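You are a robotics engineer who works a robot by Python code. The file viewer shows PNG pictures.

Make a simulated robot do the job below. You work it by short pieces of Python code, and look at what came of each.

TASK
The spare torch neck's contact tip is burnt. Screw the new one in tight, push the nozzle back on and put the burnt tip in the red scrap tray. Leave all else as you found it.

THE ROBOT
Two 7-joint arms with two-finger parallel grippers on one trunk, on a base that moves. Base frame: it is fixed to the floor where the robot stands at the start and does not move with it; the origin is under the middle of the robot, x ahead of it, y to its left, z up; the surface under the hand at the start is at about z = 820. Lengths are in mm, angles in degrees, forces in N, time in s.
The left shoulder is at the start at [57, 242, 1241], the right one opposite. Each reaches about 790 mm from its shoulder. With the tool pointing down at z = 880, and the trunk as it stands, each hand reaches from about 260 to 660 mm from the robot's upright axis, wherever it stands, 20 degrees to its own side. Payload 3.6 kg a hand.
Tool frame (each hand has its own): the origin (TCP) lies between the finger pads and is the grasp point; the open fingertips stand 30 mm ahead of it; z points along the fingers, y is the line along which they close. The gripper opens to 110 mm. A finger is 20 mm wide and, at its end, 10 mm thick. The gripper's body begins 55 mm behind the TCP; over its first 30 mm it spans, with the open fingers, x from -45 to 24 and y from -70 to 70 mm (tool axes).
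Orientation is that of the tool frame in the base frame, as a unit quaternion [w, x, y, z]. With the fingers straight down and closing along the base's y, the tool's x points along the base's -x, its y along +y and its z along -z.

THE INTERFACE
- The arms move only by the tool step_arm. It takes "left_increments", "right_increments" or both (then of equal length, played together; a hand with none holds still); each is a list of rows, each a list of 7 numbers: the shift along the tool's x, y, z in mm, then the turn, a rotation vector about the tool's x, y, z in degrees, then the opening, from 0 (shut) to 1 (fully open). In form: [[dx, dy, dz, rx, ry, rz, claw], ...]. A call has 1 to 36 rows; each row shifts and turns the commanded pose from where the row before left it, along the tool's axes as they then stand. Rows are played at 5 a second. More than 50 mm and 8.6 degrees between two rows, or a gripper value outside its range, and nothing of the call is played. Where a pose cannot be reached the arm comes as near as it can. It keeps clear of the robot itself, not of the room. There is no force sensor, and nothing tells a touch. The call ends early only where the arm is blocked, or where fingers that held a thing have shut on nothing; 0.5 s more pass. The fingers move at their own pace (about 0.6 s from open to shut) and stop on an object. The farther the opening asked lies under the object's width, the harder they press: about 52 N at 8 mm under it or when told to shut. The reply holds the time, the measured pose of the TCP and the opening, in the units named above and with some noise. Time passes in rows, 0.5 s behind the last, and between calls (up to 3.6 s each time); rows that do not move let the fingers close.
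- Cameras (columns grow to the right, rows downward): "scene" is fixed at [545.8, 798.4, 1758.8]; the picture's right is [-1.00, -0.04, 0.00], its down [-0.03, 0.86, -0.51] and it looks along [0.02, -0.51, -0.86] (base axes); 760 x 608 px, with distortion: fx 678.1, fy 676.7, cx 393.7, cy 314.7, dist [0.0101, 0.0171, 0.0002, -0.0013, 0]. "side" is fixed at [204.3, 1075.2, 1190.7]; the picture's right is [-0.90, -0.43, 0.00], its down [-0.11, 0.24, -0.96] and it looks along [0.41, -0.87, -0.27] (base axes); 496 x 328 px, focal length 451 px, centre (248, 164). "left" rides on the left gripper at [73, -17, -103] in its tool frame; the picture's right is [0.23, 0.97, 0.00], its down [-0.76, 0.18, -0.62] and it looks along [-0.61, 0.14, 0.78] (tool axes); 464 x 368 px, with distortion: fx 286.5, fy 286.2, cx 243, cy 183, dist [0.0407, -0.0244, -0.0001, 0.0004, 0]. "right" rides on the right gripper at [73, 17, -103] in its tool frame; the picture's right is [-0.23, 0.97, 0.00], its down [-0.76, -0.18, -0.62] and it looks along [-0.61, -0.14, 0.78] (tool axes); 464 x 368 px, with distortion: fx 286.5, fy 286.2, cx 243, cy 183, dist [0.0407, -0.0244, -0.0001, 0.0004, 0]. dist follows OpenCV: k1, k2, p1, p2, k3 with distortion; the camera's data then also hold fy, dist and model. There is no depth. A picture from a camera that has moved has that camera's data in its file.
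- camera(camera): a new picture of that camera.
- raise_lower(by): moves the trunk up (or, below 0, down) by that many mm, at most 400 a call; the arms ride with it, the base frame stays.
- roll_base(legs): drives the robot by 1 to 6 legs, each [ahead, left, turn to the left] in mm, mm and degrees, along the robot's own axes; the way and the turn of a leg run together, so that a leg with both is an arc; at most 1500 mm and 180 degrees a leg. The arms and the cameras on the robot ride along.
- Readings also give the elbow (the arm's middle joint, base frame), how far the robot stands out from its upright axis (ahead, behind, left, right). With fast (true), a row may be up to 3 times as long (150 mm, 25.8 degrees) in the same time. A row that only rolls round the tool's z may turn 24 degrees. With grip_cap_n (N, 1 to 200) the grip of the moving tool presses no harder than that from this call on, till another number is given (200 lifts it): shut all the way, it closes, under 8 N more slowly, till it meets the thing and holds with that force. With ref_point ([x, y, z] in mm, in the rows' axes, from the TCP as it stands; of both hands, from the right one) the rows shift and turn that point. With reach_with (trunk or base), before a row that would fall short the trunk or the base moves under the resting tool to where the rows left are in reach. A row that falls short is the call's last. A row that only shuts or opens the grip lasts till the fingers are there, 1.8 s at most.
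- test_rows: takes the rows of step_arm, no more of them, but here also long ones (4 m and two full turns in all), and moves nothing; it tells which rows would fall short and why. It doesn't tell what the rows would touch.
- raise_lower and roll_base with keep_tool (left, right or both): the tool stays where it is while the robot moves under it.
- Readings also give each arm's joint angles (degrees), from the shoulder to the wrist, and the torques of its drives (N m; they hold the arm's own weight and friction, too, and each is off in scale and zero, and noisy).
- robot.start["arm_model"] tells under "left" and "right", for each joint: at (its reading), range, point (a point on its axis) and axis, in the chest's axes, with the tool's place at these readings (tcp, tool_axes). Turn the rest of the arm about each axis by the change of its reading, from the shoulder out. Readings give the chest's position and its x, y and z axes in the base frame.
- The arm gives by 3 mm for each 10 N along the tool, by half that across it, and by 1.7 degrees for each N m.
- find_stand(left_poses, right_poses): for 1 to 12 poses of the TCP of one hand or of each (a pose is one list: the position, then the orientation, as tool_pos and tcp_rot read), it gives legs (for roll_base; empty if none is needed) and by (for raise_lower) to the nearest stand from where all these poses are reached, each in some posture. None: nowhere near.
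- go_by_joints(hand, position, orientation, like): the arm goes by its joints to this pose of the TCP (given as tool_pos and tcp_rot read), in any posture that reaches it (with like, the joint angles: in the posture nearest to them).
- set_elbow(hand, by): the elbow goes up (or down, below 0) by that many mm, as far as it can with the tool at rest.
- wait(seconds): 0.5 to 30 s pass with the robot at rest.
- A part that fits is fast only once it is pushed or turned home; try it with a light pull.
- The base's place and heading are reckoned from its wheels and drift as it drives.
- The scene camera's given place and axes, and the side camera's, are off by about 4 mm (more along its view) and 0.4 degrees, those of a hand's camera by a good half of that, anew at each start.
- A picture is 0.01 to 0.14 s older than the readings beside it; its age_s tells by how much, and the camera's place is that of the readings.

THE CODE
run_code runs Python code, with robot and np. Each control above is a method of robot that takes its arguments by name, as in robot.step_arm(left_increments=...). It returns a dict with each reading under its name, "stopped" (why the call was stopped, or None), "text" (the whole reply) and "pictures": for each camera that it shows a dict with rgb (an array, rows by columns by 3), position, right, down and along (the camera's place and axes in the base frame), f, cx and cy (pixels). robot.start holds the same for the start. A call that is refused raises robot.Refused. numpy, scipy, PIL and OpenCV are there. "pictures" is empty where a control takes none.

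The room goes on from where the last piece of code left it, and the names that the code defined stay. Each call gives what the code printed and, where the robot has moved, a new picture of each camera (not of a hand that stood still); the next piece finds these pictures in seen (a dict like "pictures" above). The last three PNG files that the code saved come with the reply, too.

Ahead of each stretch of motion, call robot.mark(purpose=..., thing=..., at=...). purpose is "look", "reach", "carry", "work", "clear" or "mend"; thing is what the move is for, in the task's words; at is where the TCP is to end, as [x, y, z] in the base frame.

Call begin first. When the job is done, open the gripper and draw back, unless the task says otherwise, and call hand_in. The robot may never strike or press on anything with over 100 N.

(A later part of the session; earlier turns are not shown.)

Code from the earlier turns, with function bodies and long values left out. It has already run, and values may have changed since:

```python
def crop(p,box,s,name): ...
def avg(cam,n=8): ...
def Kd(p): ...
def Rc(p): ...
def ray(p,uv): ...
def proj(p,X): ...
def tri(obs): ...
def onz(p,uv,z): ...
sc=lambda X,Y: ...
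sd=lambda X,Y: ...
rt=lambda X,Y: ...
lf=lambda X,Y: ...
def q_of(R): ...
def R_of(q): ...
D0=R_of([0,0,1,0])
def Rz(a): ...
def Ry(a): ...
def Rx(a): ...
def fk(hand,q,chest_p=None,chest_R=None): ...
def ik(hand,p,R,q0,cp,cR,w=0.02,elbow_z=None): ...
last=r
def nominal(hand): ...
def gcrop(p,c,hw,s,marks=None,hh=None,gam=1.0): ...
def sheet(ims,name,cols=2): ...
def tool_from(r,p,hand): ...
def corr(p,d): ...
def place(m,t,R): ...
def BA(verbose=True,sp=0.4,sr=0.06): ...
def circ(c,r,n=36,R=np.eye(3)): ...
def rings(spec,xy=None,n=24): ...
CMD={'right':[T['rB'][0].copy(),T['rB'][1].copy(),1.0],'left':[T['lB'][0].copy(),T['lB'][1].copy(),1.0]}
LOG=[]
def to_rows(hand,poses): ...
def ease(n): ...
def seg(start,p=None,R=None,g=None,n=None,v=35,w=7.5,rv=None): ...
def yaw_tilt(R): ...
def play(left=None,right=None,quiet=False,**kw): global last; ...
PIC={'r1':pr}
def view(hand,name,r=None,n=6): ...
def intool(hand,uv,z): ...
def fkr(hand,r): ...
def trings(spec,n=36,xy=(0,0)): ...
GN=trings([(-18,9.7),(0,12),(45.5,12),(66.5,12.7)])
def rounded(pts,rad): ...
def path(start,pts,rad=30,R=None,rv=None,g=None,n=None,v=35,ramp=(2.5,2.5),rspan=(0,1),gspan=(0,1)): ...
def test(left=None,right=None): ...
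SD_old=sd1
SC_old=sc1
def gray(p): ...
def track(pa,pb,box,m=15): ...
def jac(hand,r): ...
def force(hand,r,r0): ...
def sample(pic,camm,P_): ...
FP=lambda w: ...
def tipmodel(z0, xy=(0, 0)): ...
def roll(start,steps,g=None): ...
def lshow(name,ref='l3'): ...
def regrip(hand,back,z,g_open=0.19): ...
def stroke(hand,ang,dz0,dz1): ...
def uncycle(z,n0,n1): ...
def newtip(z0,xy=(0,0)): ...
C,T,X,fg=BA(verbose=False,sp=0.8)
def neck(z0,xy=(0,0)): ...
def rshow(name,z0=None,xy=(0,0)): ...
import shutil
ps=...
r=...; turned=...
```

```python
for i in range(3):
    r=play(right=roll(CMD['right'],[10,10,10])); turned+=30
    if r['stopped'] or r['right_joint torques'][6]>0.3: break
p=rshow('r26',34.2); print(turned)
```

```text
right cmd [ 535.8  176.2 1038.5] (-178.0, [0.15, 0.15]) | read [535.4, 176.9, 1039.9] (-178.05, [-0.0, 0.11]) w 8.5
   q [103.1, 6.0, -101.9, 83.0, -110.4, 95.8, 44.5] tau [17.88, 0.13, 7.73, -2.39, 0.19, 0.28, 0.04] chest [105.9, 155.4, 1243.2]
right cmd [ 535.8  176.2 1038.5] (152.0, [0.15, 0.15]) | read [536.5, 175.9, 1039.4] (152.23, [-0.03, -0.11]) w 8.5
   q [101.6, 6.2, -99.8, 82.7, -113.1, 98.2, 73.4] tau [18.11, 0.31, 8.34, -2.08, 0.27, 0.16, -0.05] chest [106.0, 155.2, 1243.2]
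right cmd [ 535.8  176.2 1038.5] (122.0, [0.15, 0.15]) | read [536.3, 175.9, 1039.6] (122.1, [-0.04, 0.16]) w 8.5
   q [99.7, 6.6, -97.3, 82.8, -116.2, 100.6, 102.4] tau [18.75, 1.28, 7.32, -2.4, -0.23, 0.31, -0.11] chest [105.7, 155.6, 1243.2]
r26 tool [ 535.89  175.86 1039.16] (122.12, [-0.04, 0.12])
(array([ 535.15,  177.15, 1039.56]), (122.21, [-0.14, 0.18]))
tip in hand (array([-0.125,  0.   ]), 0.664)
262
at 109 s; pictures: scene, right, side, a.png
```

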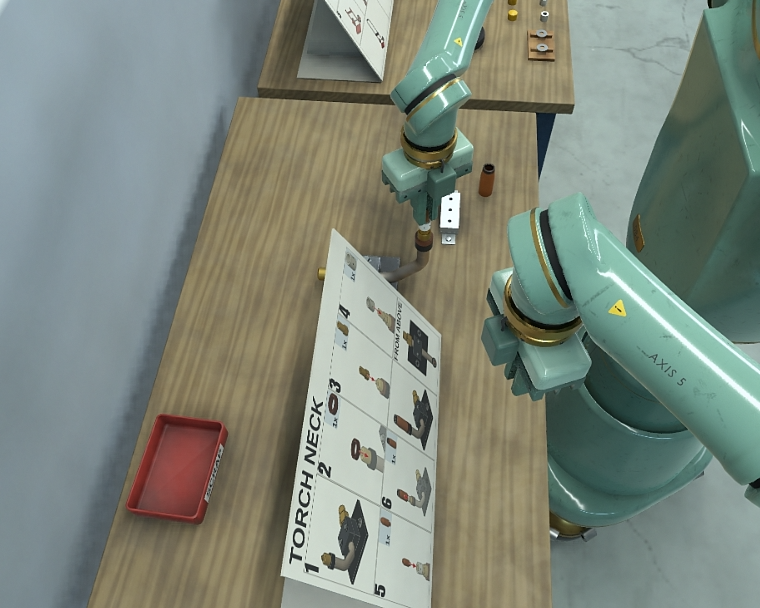

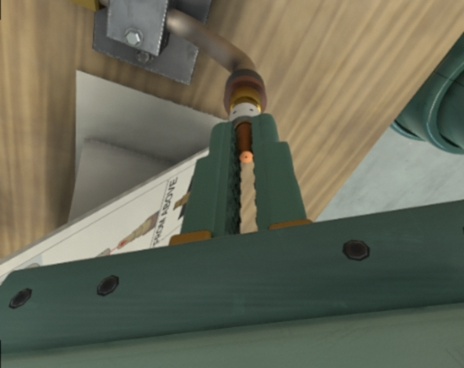

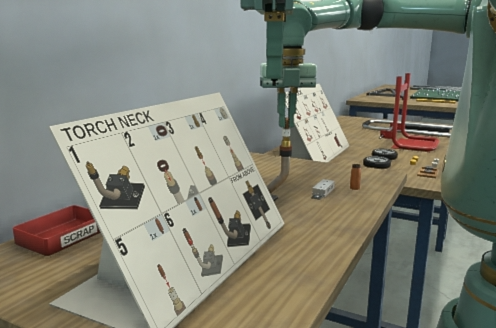

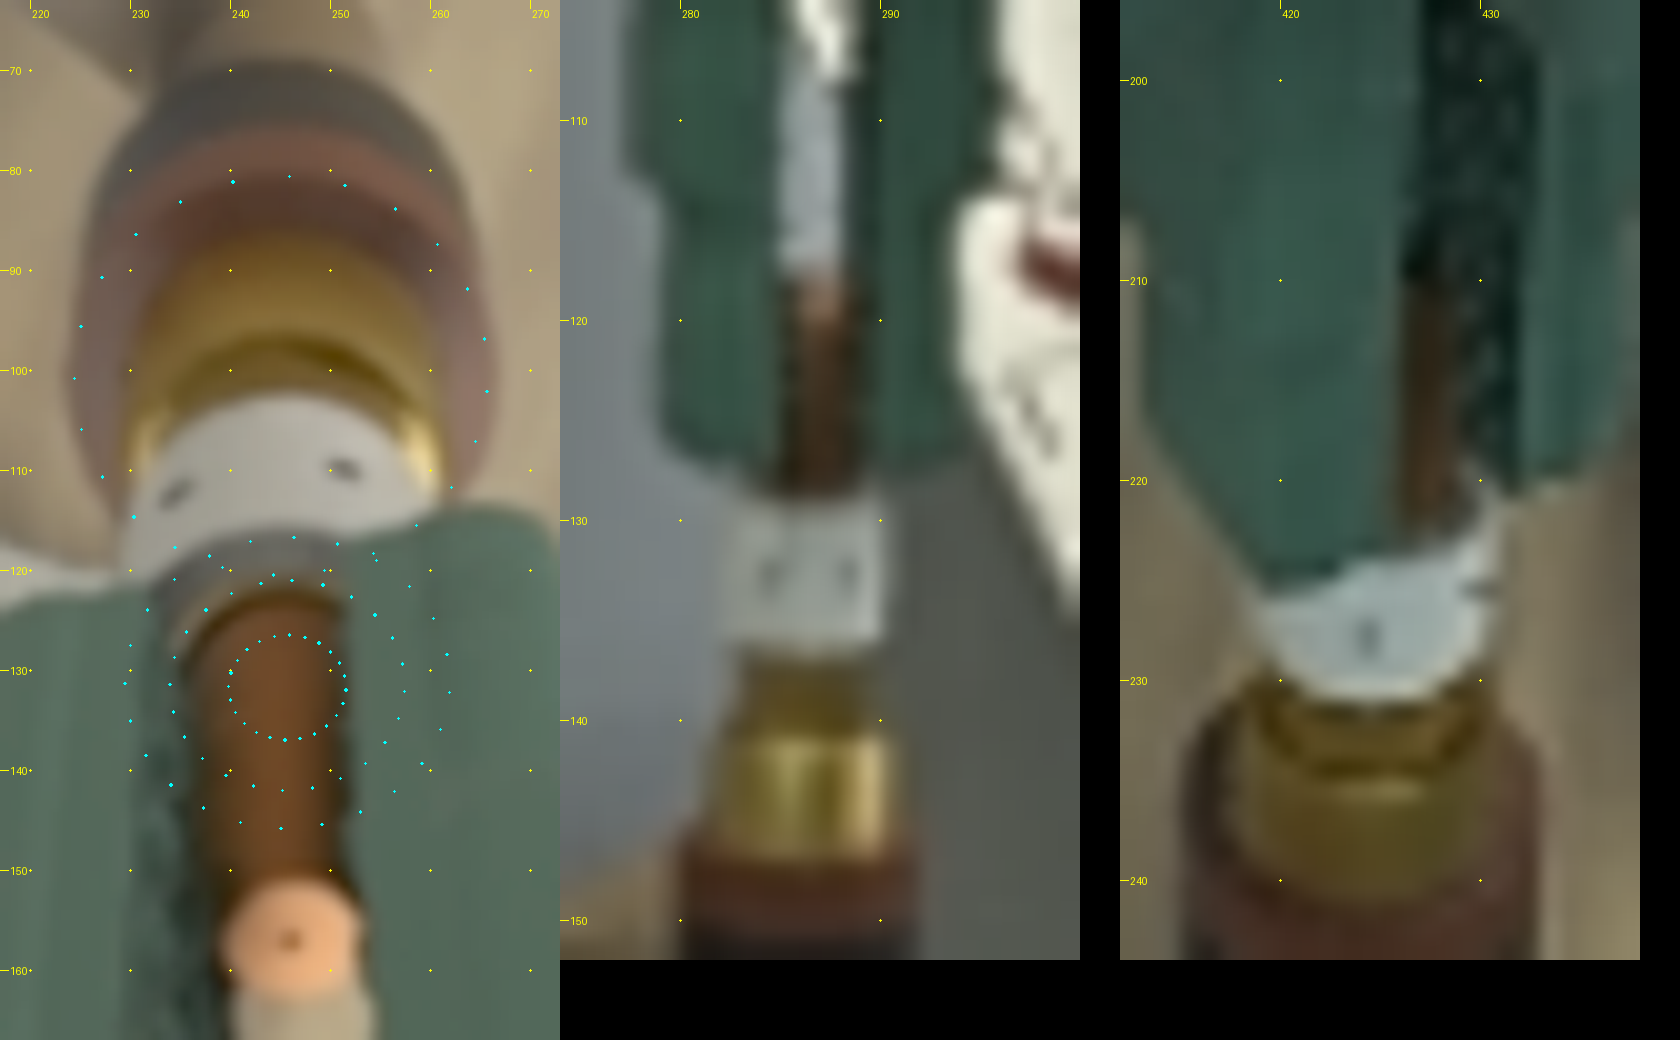

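```python
p0,R0,g=CMD['right']; d=(R0@Rz(20))@np.array([1.5,0,0]); d[2]=0
ps=[(p0+d*min(1,(i+1)/2),R0@Rz(8*(i+1)),0.0) for i in range(5)]
r=play(right=ps); turned+=40
p=rshow('r27',34.2); print('neck',track(PIC['r26'],p,(230,70,262,104),8),'tip',track(PIC['r26'],p,(239,148,254,164),8))
```

```text
right cmd [ 536.11  174.73 1038.5 ] (82.0, [0.15, 0.15]) | read [536.2, 175.5, 1039.9] (81.97, [0.09, 0.08]) w 7.9
   q [97.0, 7.0, -93.7, 83.0, -121.4, 104.6, 140.8] tau [16.41, -0.28, 6.98, -2.03, 0.02, 0.13, -0.12] chest [105.5, 155.2, 1243.2]
r27 tool [ 535.44  175.38 1040.3 ] (82.06, [0.03, 0.08])
(array([ 535.65,  176.17, 1039.64]), (82.21, [0.09, 0.09]))
tip in hand (array([0.5  , 2.875]), 0.713)
neck (array([0.625, 2.75 ]), 0.759) tip (array([-0.5 ,  2.25]), 0.906)
at 110 s; pictures: scene, right, side, a.png
```

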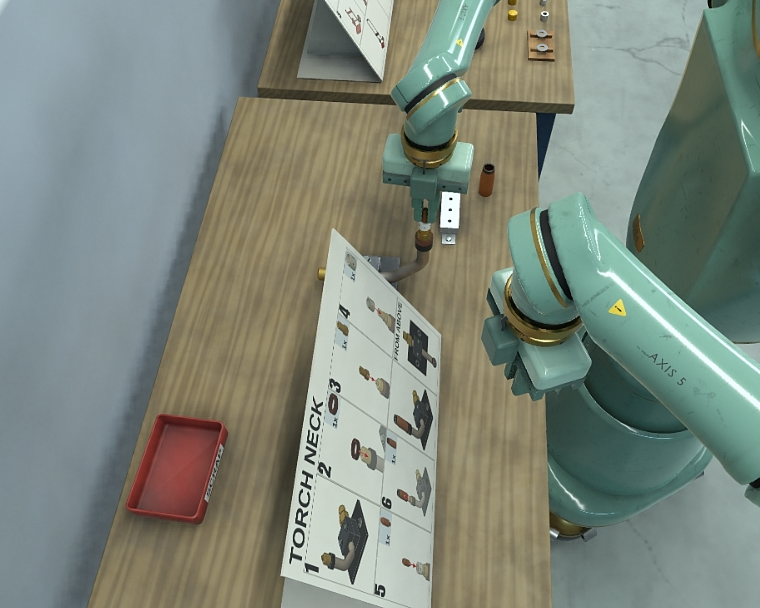

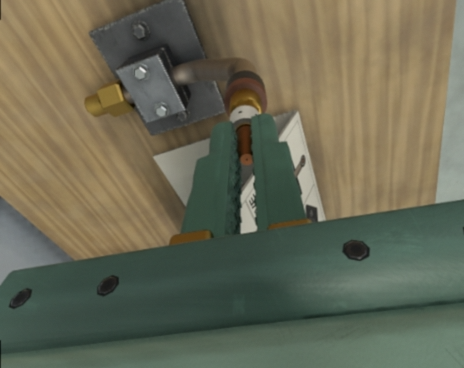

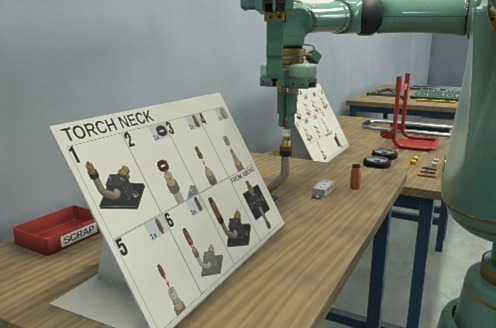

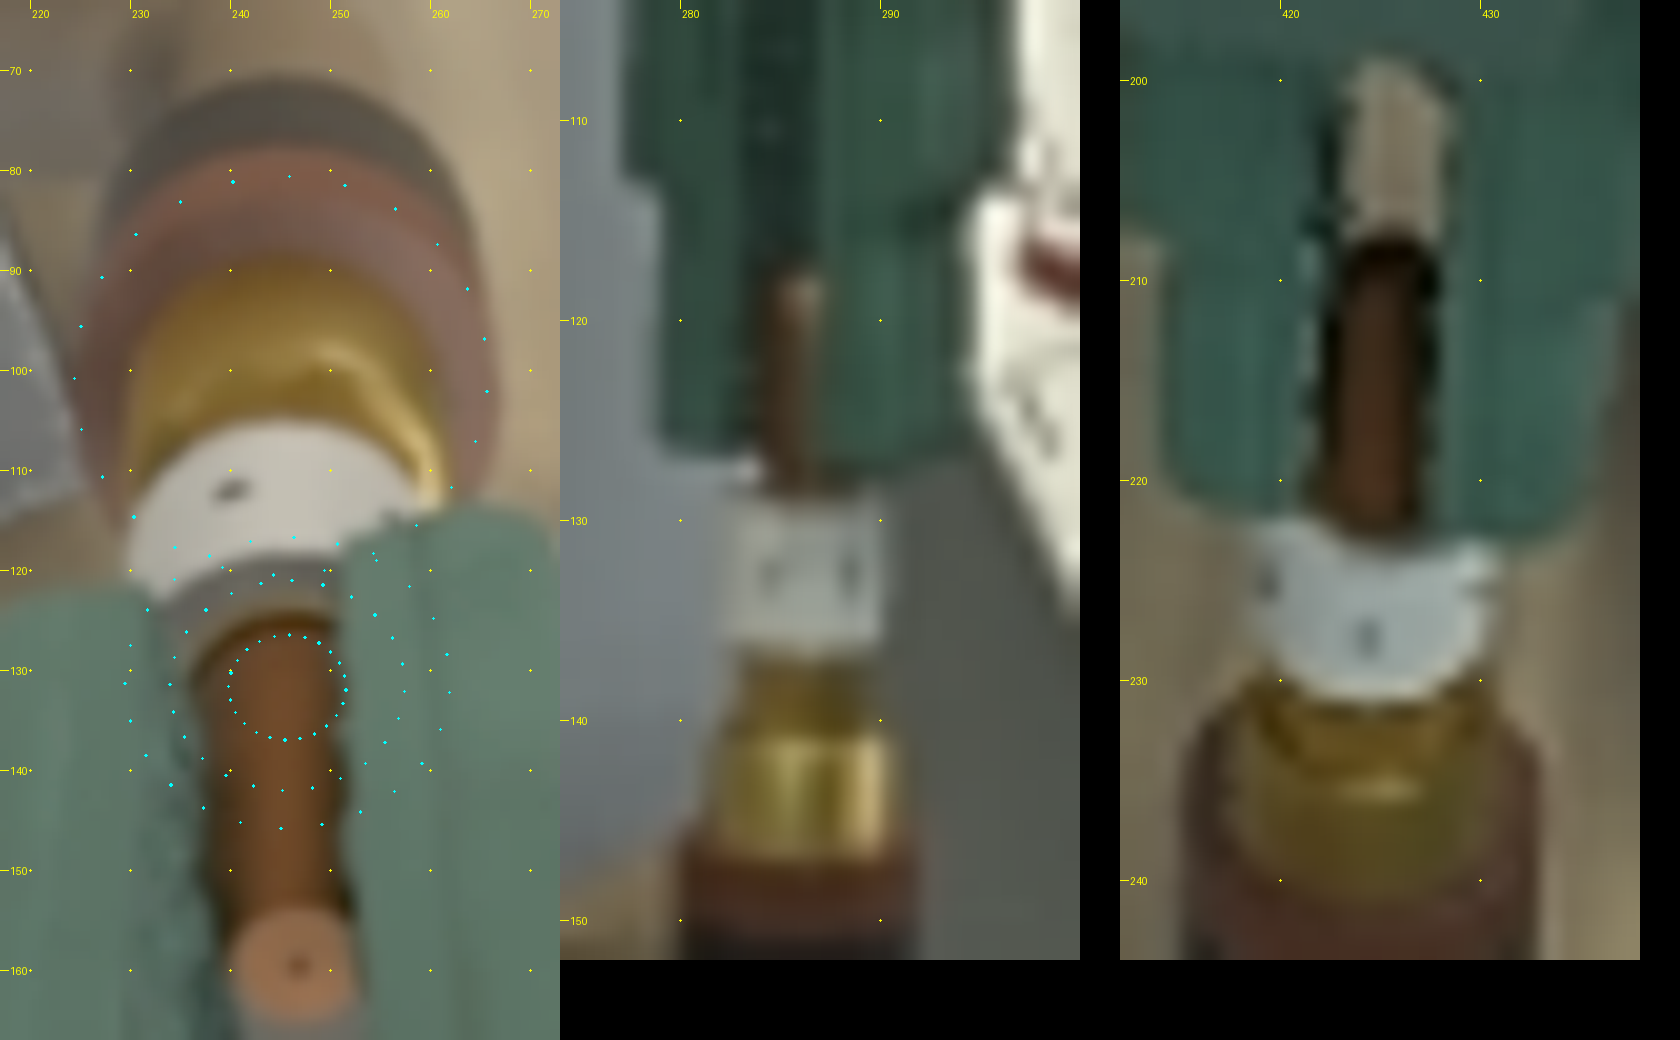

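```python
robot.mark(purpose='clear',thing='new tip',at=[536,176,1075])
p0,R0,g=CMD['right']; p1=np.array([535.8,176.0,1039])
ps=[(p0,R0,0.2),(p1,R0,0.3)]
ps+=[(p1+[0,0,dz],R0,0.36) for dz in (6,20,36)]
r=play(right=ps)
robot.mark(purpose='reach',thing='nozzle',at=[425,-44,864])
R180=Ry(-0.15)@Rx(0.15)@Rz(180)@D0
ps=path(CMD['right'],[[490,90,1075],[424.8,-44.6,1000],[424.8,-44.6,922]],rad=[50,60],R=R180,n=14,ramp=(1.5,3))
print(np.round(to_rows('right',ps),1)[:,5].min())
SDn=avg('side',10); SCn=avg('scene',10); pn,_=view('right','r28')
r=play(right=ps)
p,cam=view('right','r29'); print(fkr('right',r))
z0=p['t'][2]-820
G=trings([(z0,12.3),(z0-63,9.9),(z0-63,7.5)],36)
sheet([gcrop(p,(245,105),45,8,proj(C['right'],G),gam=.7),gcrop(pn,(245,100),45,8,gam=.7)],'a.png')
sheet([gcrop(SD_old,(287,130),13,20,hh=20),gcrop(avg('side',10),(287,130),13,20,hh=20),gcrop(SC_old,(425,222),13,20,hh=20),gcrop(avg('scene',10),(425,222),13,20,hh=20)],'b.png',4)
```

```text
right cmd [ 535.8  176.  1075. ] (82.0, [0.15, 0.15]) | read [537.4, 176.1, 1075.0] (81.97, [0.01, 0.16]) w 40.0
   q [100.9, 6.9, -92.3, 82.6, -119.2, 107.9, 138.9] tau [17.52, 0.06, 7.52, -2.08, 0.12, 0.23, -0.16] chest [105.8, 155.3, 1243.2]
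-8.3
r28 tool [ 536.5   176.3  1075.82] (82.04, [-0.01, 0.14])
right cmd [424.8 -44.6 922. ] (180.0, [0.15, 0.15]) | read [424.5, -44.5, 923.7] (179.77, [0.11, -0.0]) w 40.0
   q [94.5, 48.2, -115.3, 125.3, -130.4, 82.1, 56.9] tau [12.2, -0.36, 6.39, -0.64, 0.14, 0.07, -0.22] chest [105.8, 155.2, 1243.2]
r29 tool [423.97 -45.01 923.6 ] (179.85, [0.09, -0.0])
(array([423.77, -43.67, 924.29]), (179.99, [0.17, 0.01]))
at 115 s; pictures: scene, right, side, a.png
```

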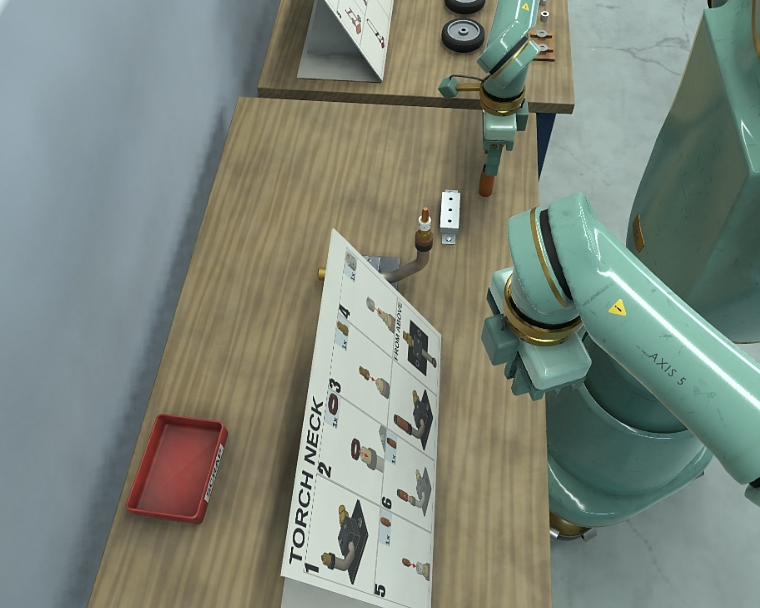

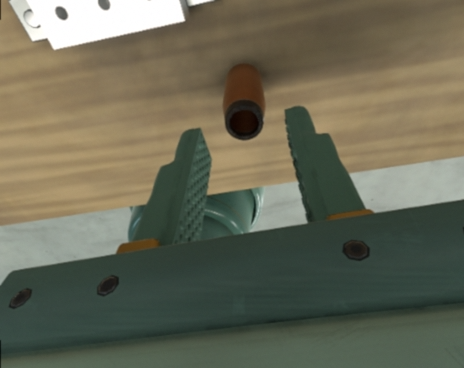

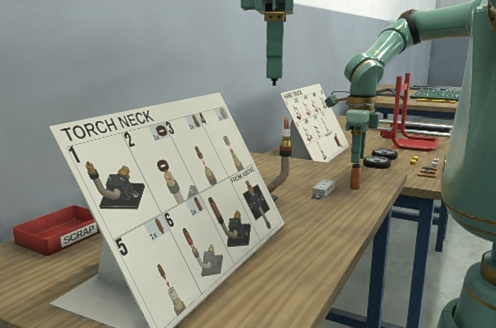

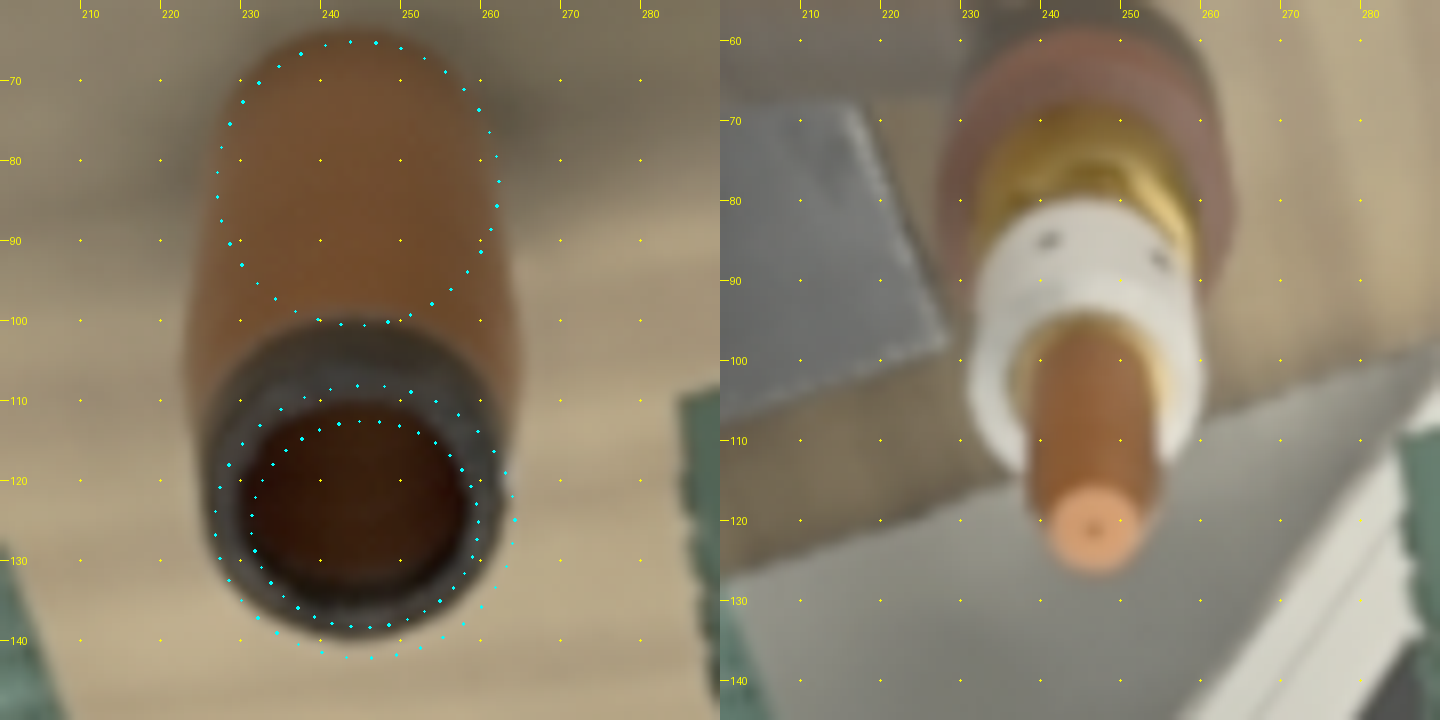

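```python
r=play(right=seg(CMD['right'],[425.8,-44.3,863.5],v=22))
p,cam=view('right','r30'); print(fkr('right',r))
print(track(PIC['r3'],p,(220,165,274,222),8))
sheet([gcrop(p,(245,160),40,7,proj(C['right'],GN),hh=70,gam=.7),gcrop(PIC['r5'],(245,160),40,7,proj(C['right'],GN),hh=70,gam=.7)],'a.png')
```

```text
right cmd [425.8 -44.3 863.5] (180.0, [0.15, 0.15]) | read [425.5, -43.4, 865.3] (179.89, [0.0, -0.0]) w 40.0
   q [87.4, 44.9, -118.1, 118.7, -134.7, 75.5, 59.7] tau [13.02, 0.56, 6.23, 0.21, -0.01, 0.17, -0.1] chest [105.9, 155.1, 1242.7]
r30 tool [425.38 -43.34 865.57] (179.9, [-0.02, 0.01])
(array([425.08, -42.87, 865.39]), (179.96, [-0.02, -0.07]))
(array([ 1.75 , -2.625]), 0.906)
at 117 s; pictures: scene, right, side, a.png
```

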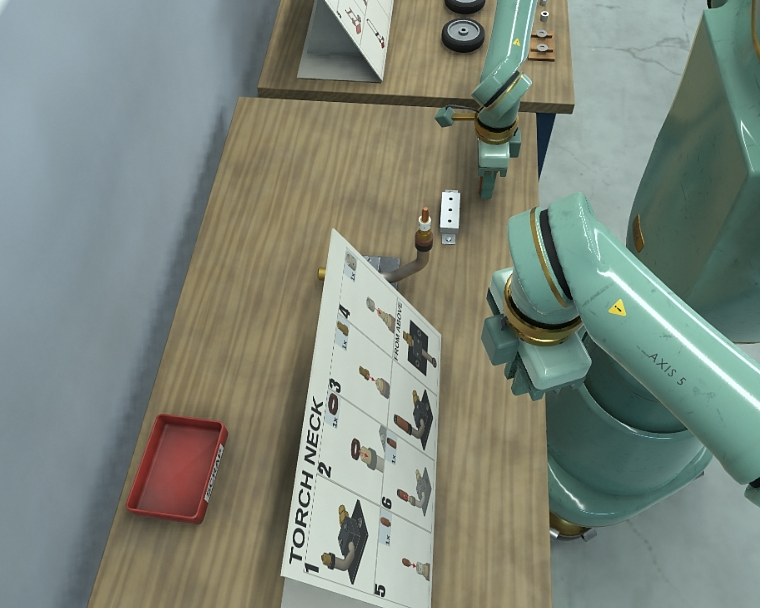

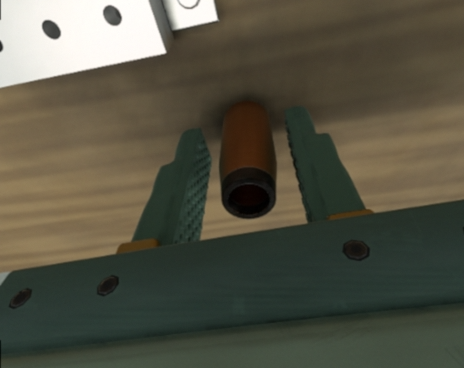

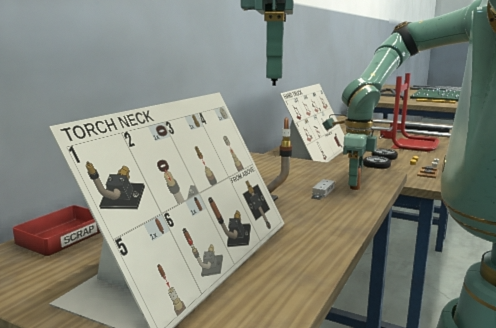

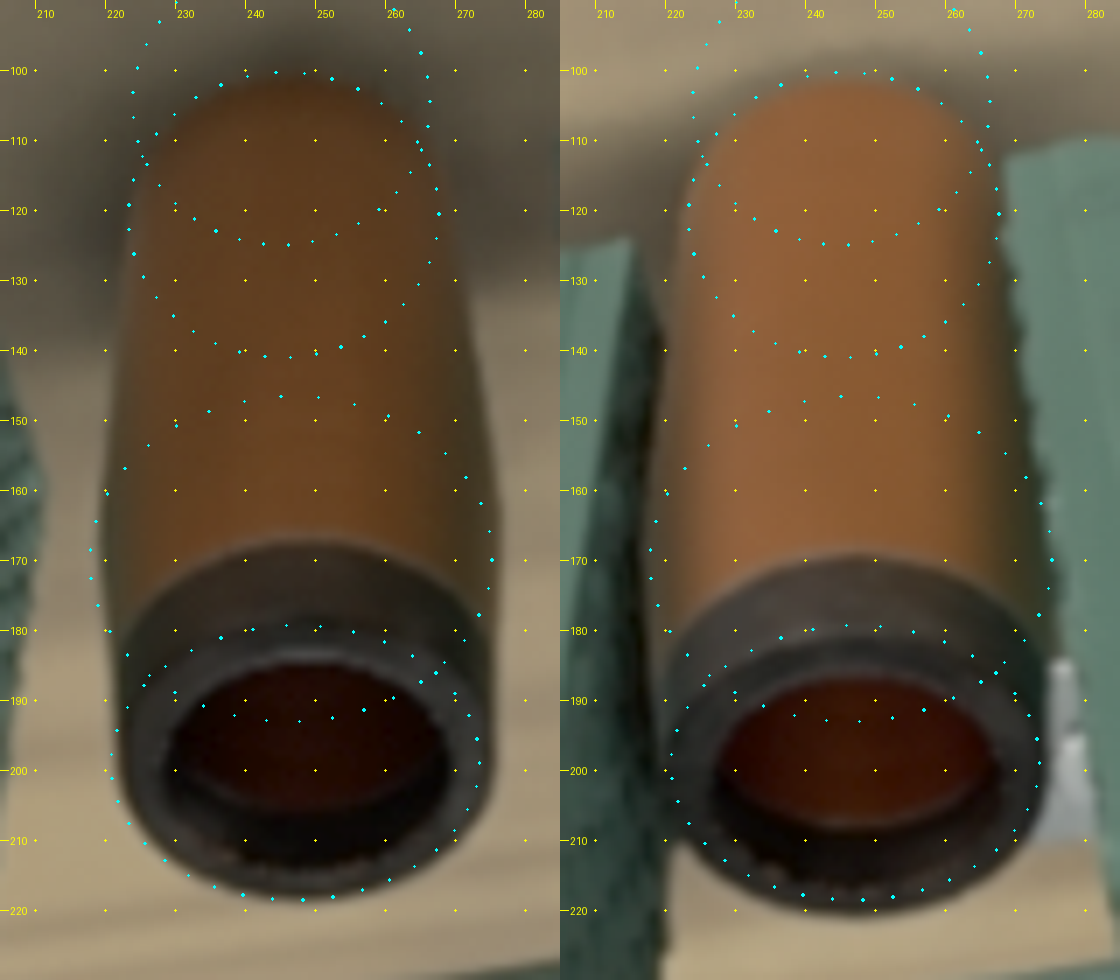

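View /workdir/runs/start0/b.png

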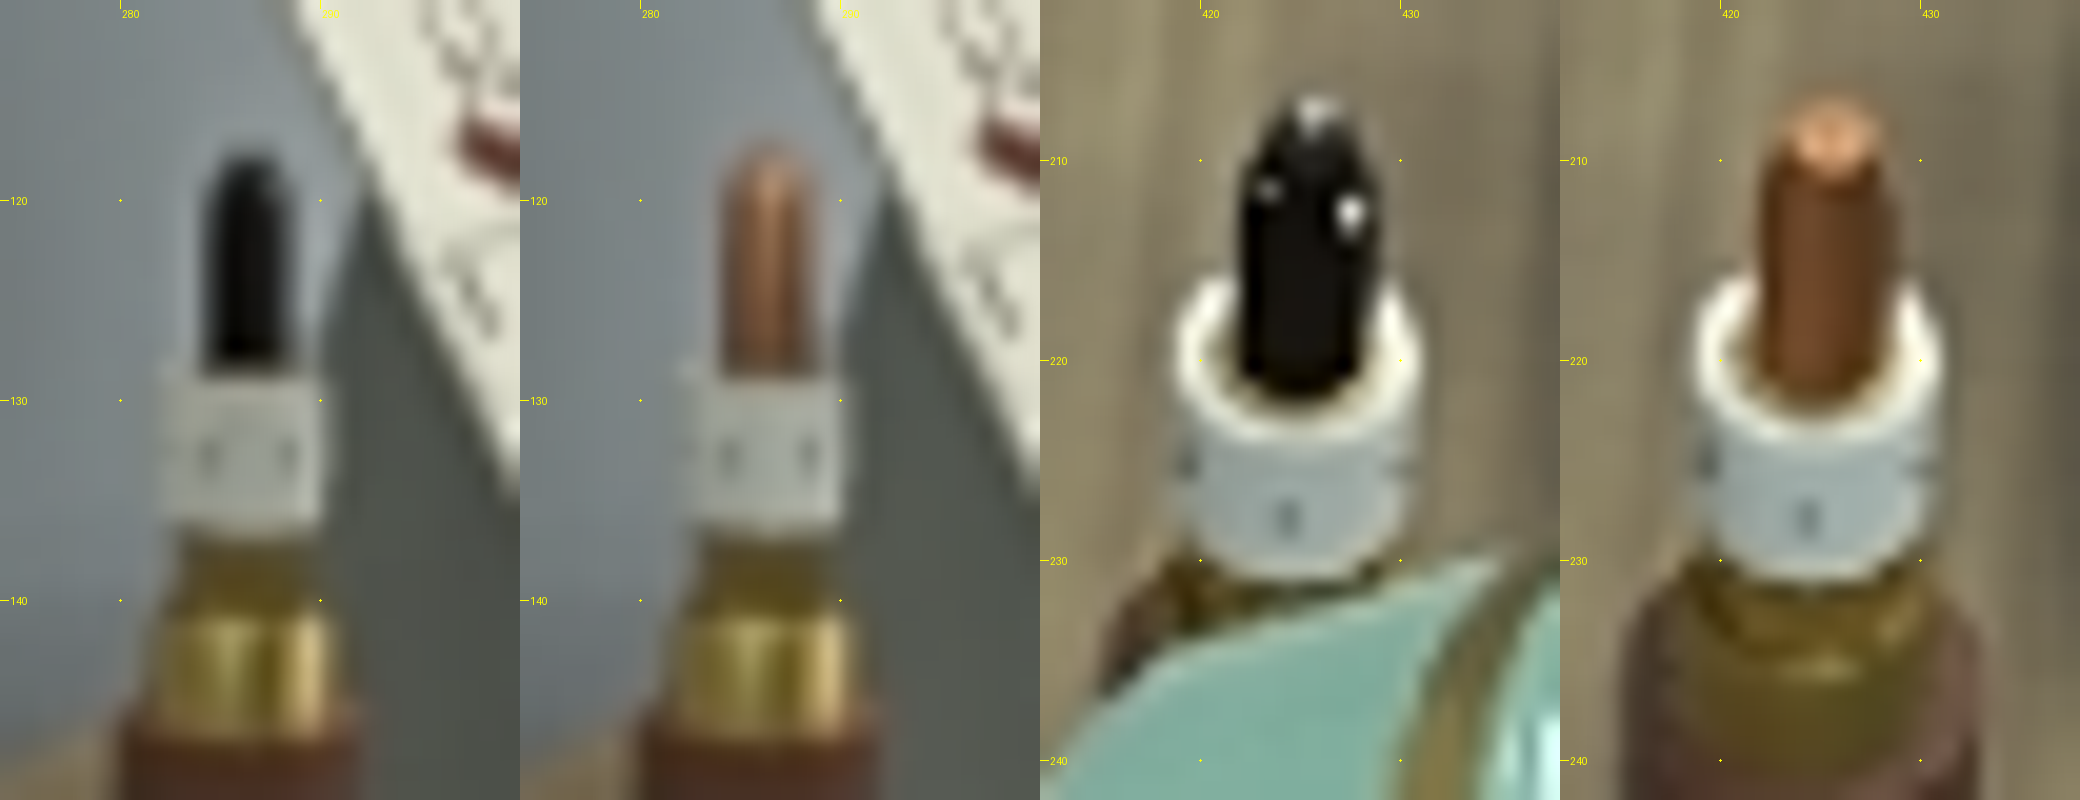

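```python
p1=np.array([425.8,-45.0,862.7])
r=play(right=[(p1,R180,0.28),(p1,R180,0.0)])
p,cam=view('right','r31'); d,sc_=track(PIC['r5'],p,(220,165,274,222),8); print(d,sc_)
assert 22<r['right_width']<26 and np.abs(d).max()<4
robot.mark(purpose='carry',thing='nozzle',at=[536,176,1056])
ps=path(CMD['right'],[[p1[0],p1[1],960],[490,85,1098],[535.9,175.9,1098],[535.9,175.9,1082]],rad=[70,70,14],v=40,ramp=(2.5,3.5))
ps+=[(np.array([535.9,176.0,z]),R180,0.0) for z in (1074,1064,1058,1056)]
print(np.array([q[0] for q in ps]).round(0).tolist())
r=play(right=ps)
def nshow(name):
    p,cam=view('right',name); print(fkr('right',last))
    z0=p['t'][2]-1005
    print('nozzle in hand',track(PIC['r31'],p,(222,165,272,184),6))
    sd1=avg('side',10); sc1=avg('scene'); PIC[name+'sd']=sd1; PIC[name+'sc']=sc1
    G=trings([(z0+38.5,12.7),(z0+59.5,12.5),(45,12.2)],36)
    sheet([gcrop(p,(245,100),30,9,proj(C['right'],G),hh=52,gam=.7),gcrop(sd1,(287,135),13,20,hh=24),gcrop(sc1,(425,230),13,20,hh=24)],'a.png',3)
    return p
p=nshow('r32')
```

```text
right cmd [425.8 -45.  862.7] (180.0, [0.15, 0.15]) | read [425.0, -44.8, 864.0] (179.89, [0.0, -0.0]) w 24.7
   q [87.5, 45.1, -118.0, 118.7, -134.6, 75.5, 59.6] tau [11.01, -0.13, 5.33, -0.82, -0.04, 0.03, -0.19] chest [105.6, 155.3, 1242.7]
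r31 tool [425.31 -45.25 864.83] (179.89, [-0.03, -0.01])
[-0.25 -4.5 ] 0.938
Traceback (most recent call last):
  File "code56", line 5, in <module>
    assert 22<r['right_width']<26 and np.abs(d).max()<4
           ^^^^^^^^^^^^^^^^^^^^^^^^^^^^^^^^^^^^^^^^^^^^
AssertionError
at 118 s; pictures: scene, right, side
```

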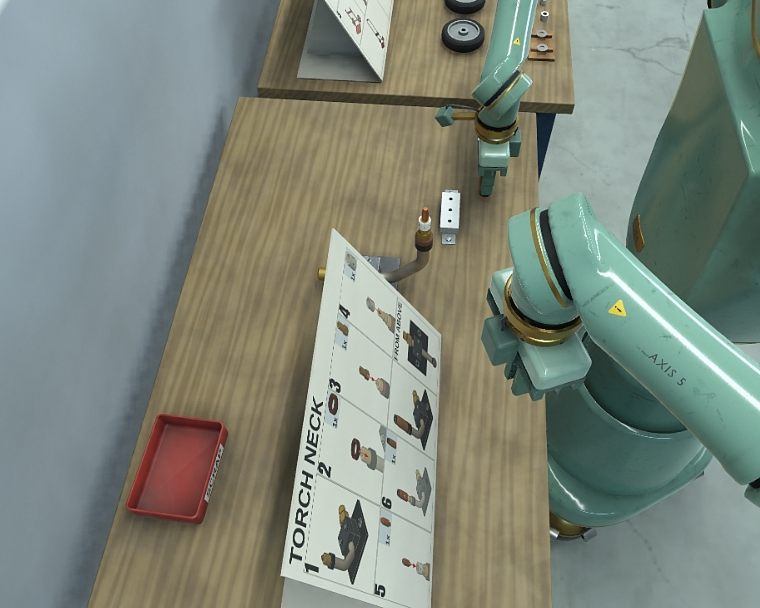

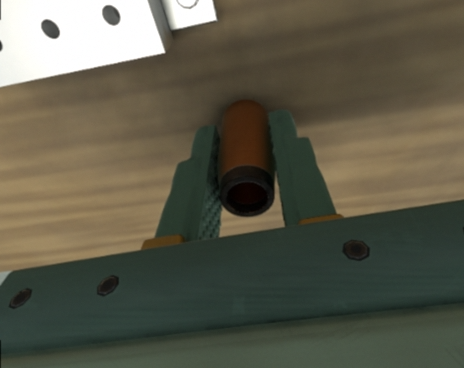

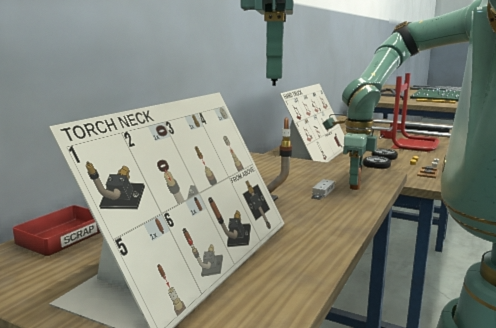

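```python
print('world',track(PIC['r30'],p,(95,2,175,60),8),'top',track(PIC['r30'],p,(224,163,274,218),8),'foot',track(PIC['r30'],p,(226,94,266,116),8))
sheet([gcrop(PIC[k],(245,160),36,7,proj(C['right'],GN),hh=70,gam=.6) for k in ('r5','r30','r31')],'a.png',3)
```

```text
world (array([-1.25, -0.5 ]), 0.998) top (array([-1.625, -1.875]), 0.988) foot (array([-1.625,  0.   ]), 0.952)
at 118 s; pictures: a.png
```

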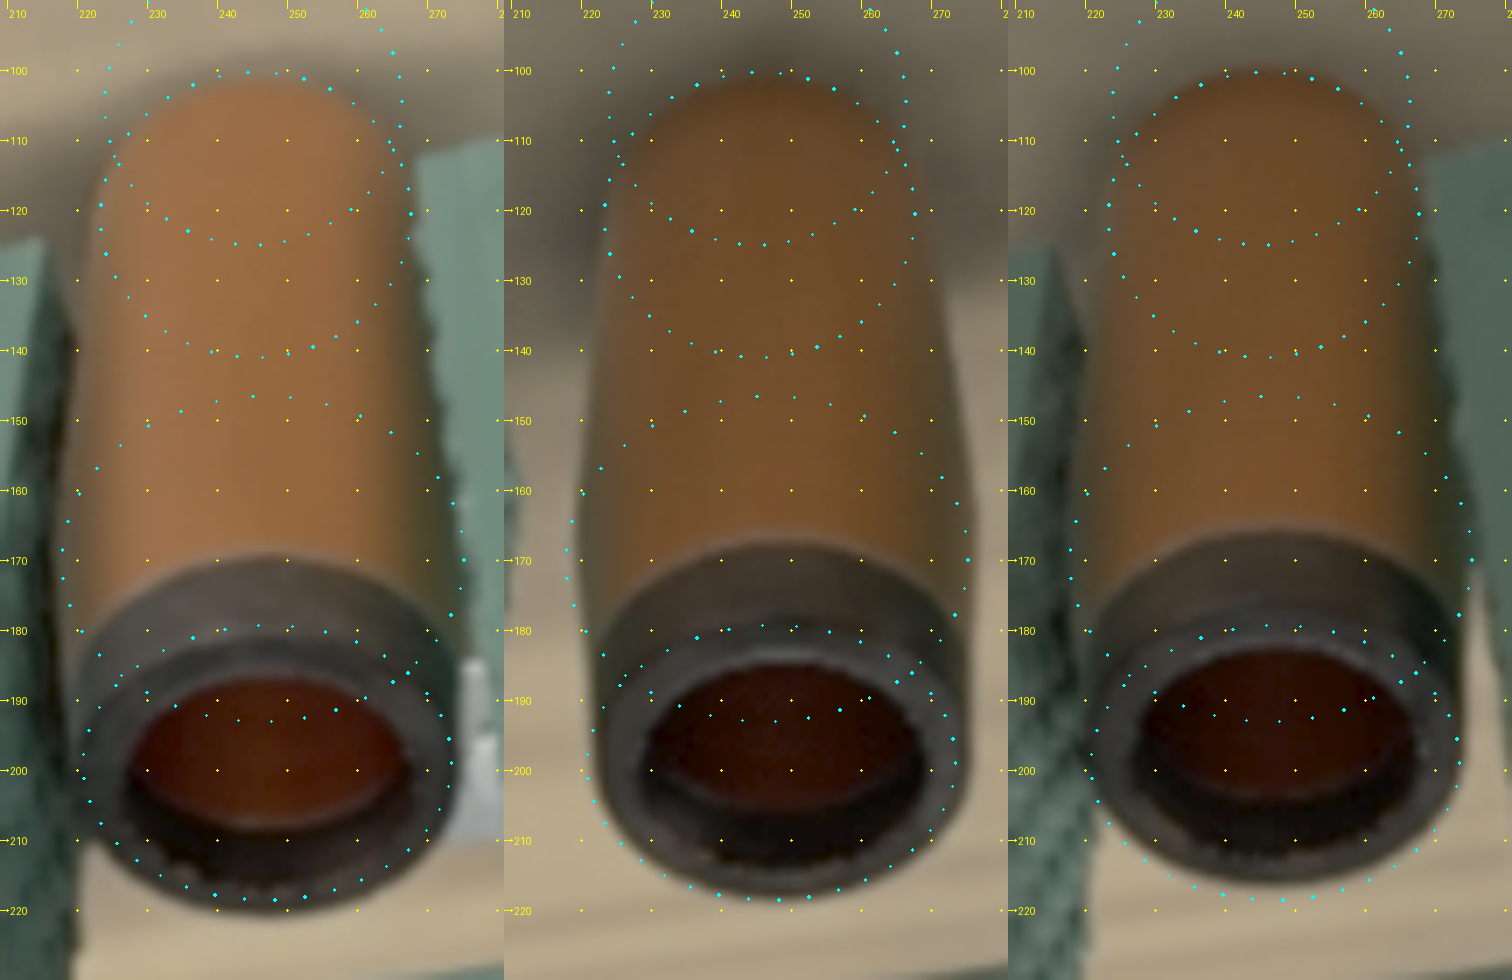

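```python
robot.mark(purpose='carry',thing='nozzle',at=[535,176,1056])
RN=Ry(-0.6)@R180
ps=path(CMD['right'],[[p1[0],p1[1],960],[490,85,1098],[535.1,175.9,1098],[535.1,175.9,1082]],rad=[70,70,14],R=RN,v=40,ramp=(2.5,3.5),rspan=(0.1,0.9))
ps+=[(np.array([535.1,176.0,z]),RN,0.0) for z in (1074,1064,1058,1056)]
print(np.array([q[0] for q in ps]).round(0).tolist())
r=play(right=ps)
def nshow(name):
    p,cam=view('right',name); print(fkr('right',last))
    z0=p['t'][2]-1005
    print('nozzle in hand',track(PIC['r31'],p,(222,160,272,182),6))
    sd1=avg('side',10); sc1=avg('scene'); PIC[name+'sd']=sd1; PIC[name+'sc']=sc1
    G=np.vstack([circ([0.8-0.012*z,-0.2,z],r_,36) for z,r_ in [(z0+38.5,12.7),(z0+59.5,12.5),(45,12.2)]])
    sheet([gcrop(p,(245,100),30,9,proj(C['right'],G),hh=52,gam=.7),gcrop(sd1,(287,135),13,20,hh=24),gcrop(sc1,(425,230),13,20,hh=24)],'a.png',3)
    return p
p=nshow('r32')
```

```text
[[426.0, -45.0, 871.0], [426.0, -45.0, 894.0], [428.0, -40.0, 933.0], [435.0, -27.0, 969.0], [445.0, -6.0, 1001.0], [457.0, 19.0, 1028.0], [470.0, 45.0, 1055.0], [484.0, 73.0, 1077.0], [500.0, 106.0, 1092.0], [517.0, 140.0, 1098.0], [530.0, 165.0, 1098.0], [535.0, 176.0, 1088.0], [535.0, 176.0, 1082.0], [535.0, 176.0, 1074.0], [535.0, 176.0, 1064.0], [535.0, 176.0, 1058.0], [535.0, 176.0, 1056.0]]
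right cmd [ 535.1  176.  1056. ] (180.0, [0.75, 0.15]) | read [534.6, 176.0, 1057.1] (179.88, [0.69, 0.23]) w 24.7
   q [105.9, 6.1, -101.9, 83.7, -108.4, 96.1, 46.6] tau [17.82, 0.33, 7.65, -2.67, 0.11, 0.17, -0.21] chest [104.9, 155.4, 1242.9]
r32 tool [ 534.49  176.36 1057.29] (179.91, [0.61, 0.21])
(array([ 533.92,  178.  , 1058.12]), (-179.98, [0.64, 0.18]))
nozzle in hand (array([-0.25 , -0.125]), 0.93)
at 122 s; pictures: scene, right, side, a.png
```

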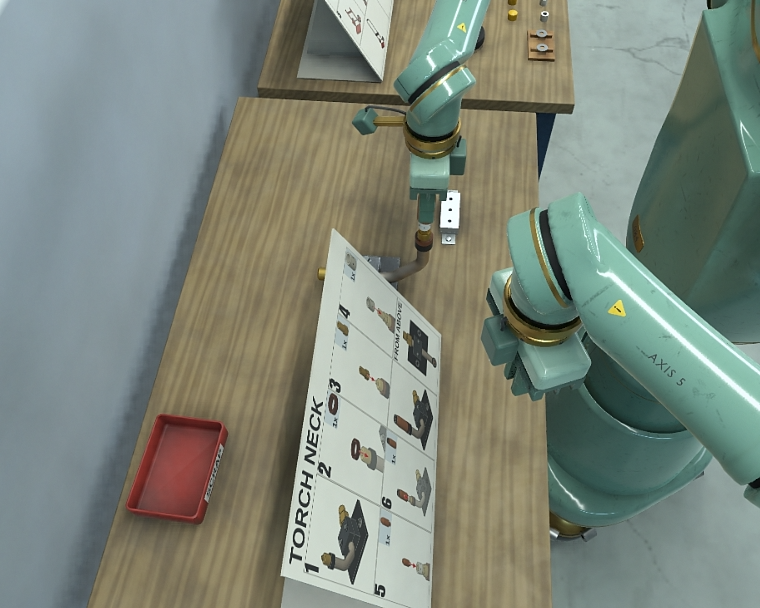

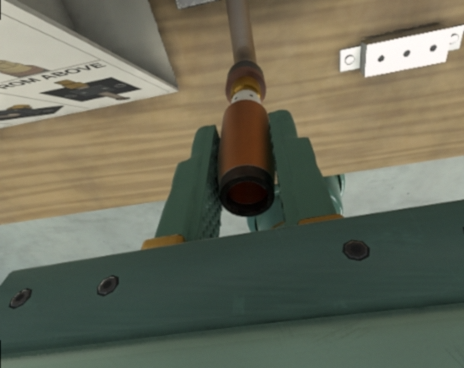

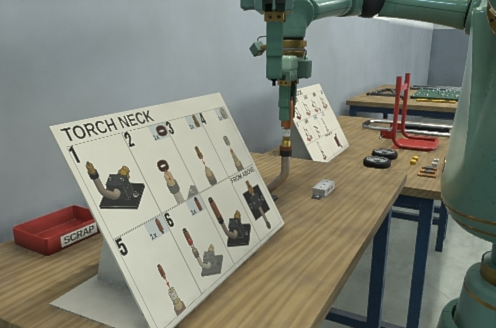

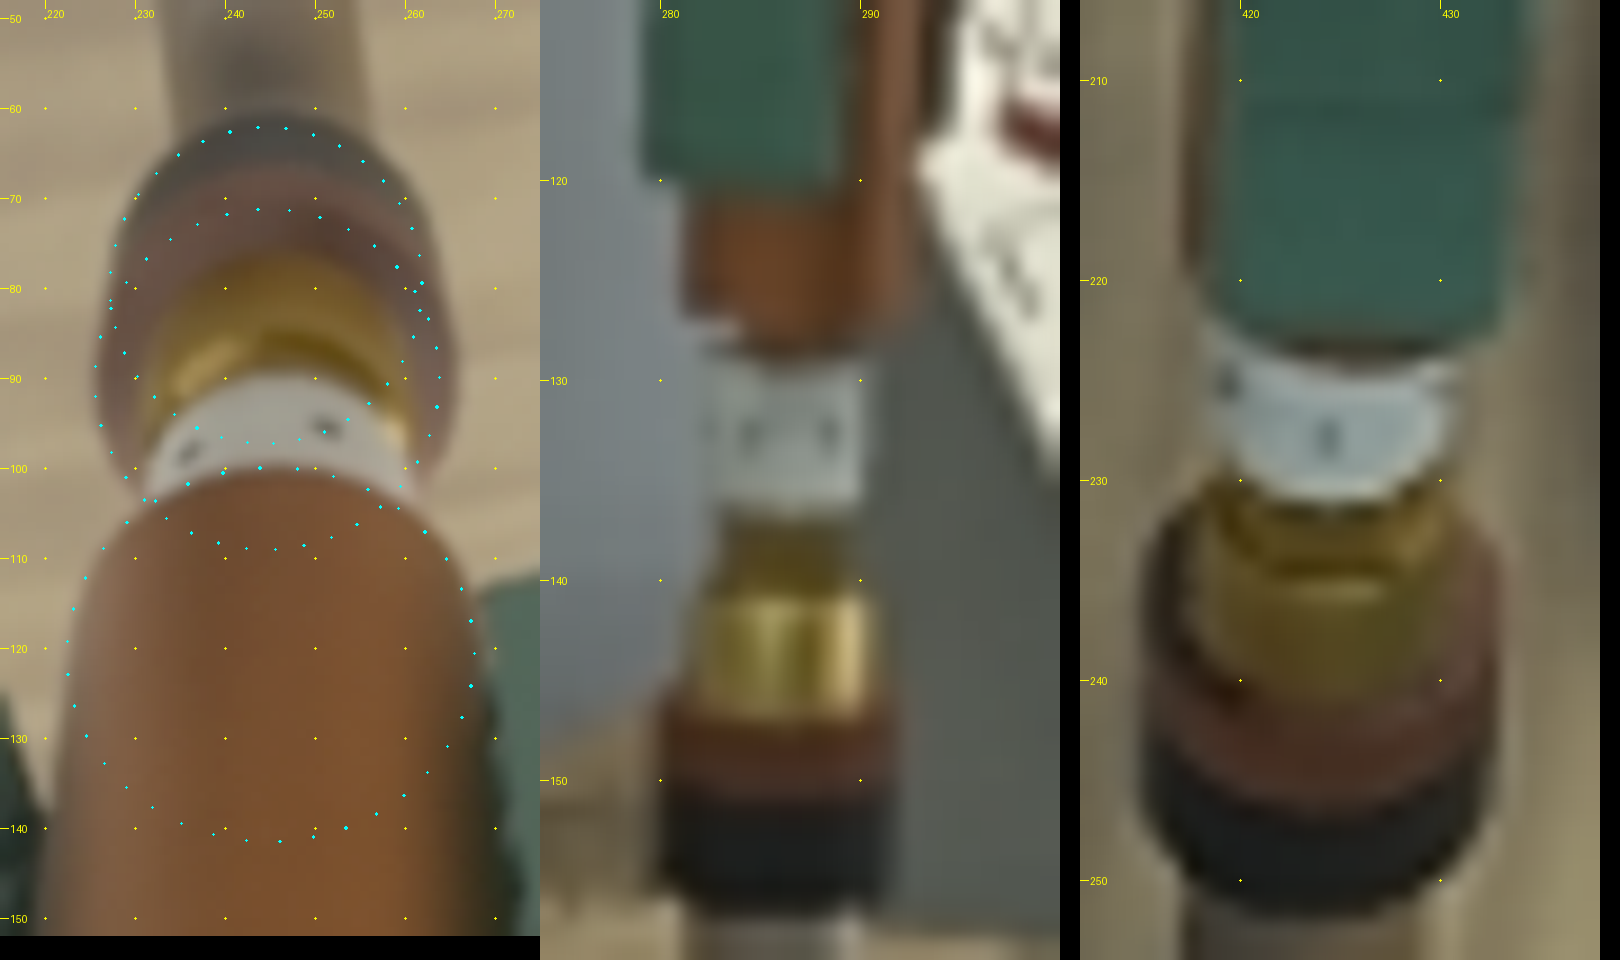

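```python
robot.mark(purpose='work',thing='nozzle',at=[535,176,1011])
ps=[(np.array([536.0,175.6,z]),RN,0.0) for z in (1054.5,1051,1046,1039,1032,1027,1025.5)]
r=play(right=ps); rfree=r
p=nshow('r33'); print(force('right',r,LOG[-2][0]))
```

```text
right cmd [ 536.   175.6 1025.5] (180.0, [0.75, 0.15]) | read [536.3, 175.5, 1025.3] (179.88, [0.69, 0.23]) w 24.7
   q [102.7, 6.1, -103.3, 83.7, -110.2, 93.2, 48.1] tau [17.45, 0.86, 7.7, -2.22, 0.05, 0.03, -0.09] chest [104.9, 155.3, 1242.8]
r33 tool [ 536.1   174.94 1025.74] (179.93, [0.67, 0.13])
(array([ 534.6 ,  176.47, 1027.83]), (-179.89, [0.7, 0.22]))
nozzle in hand (array([ 0.   , -0.125]), 0.937)
[ 0.4  0.3 -0.7]
at 124 s; pictures: scene, right, side, a.png
```

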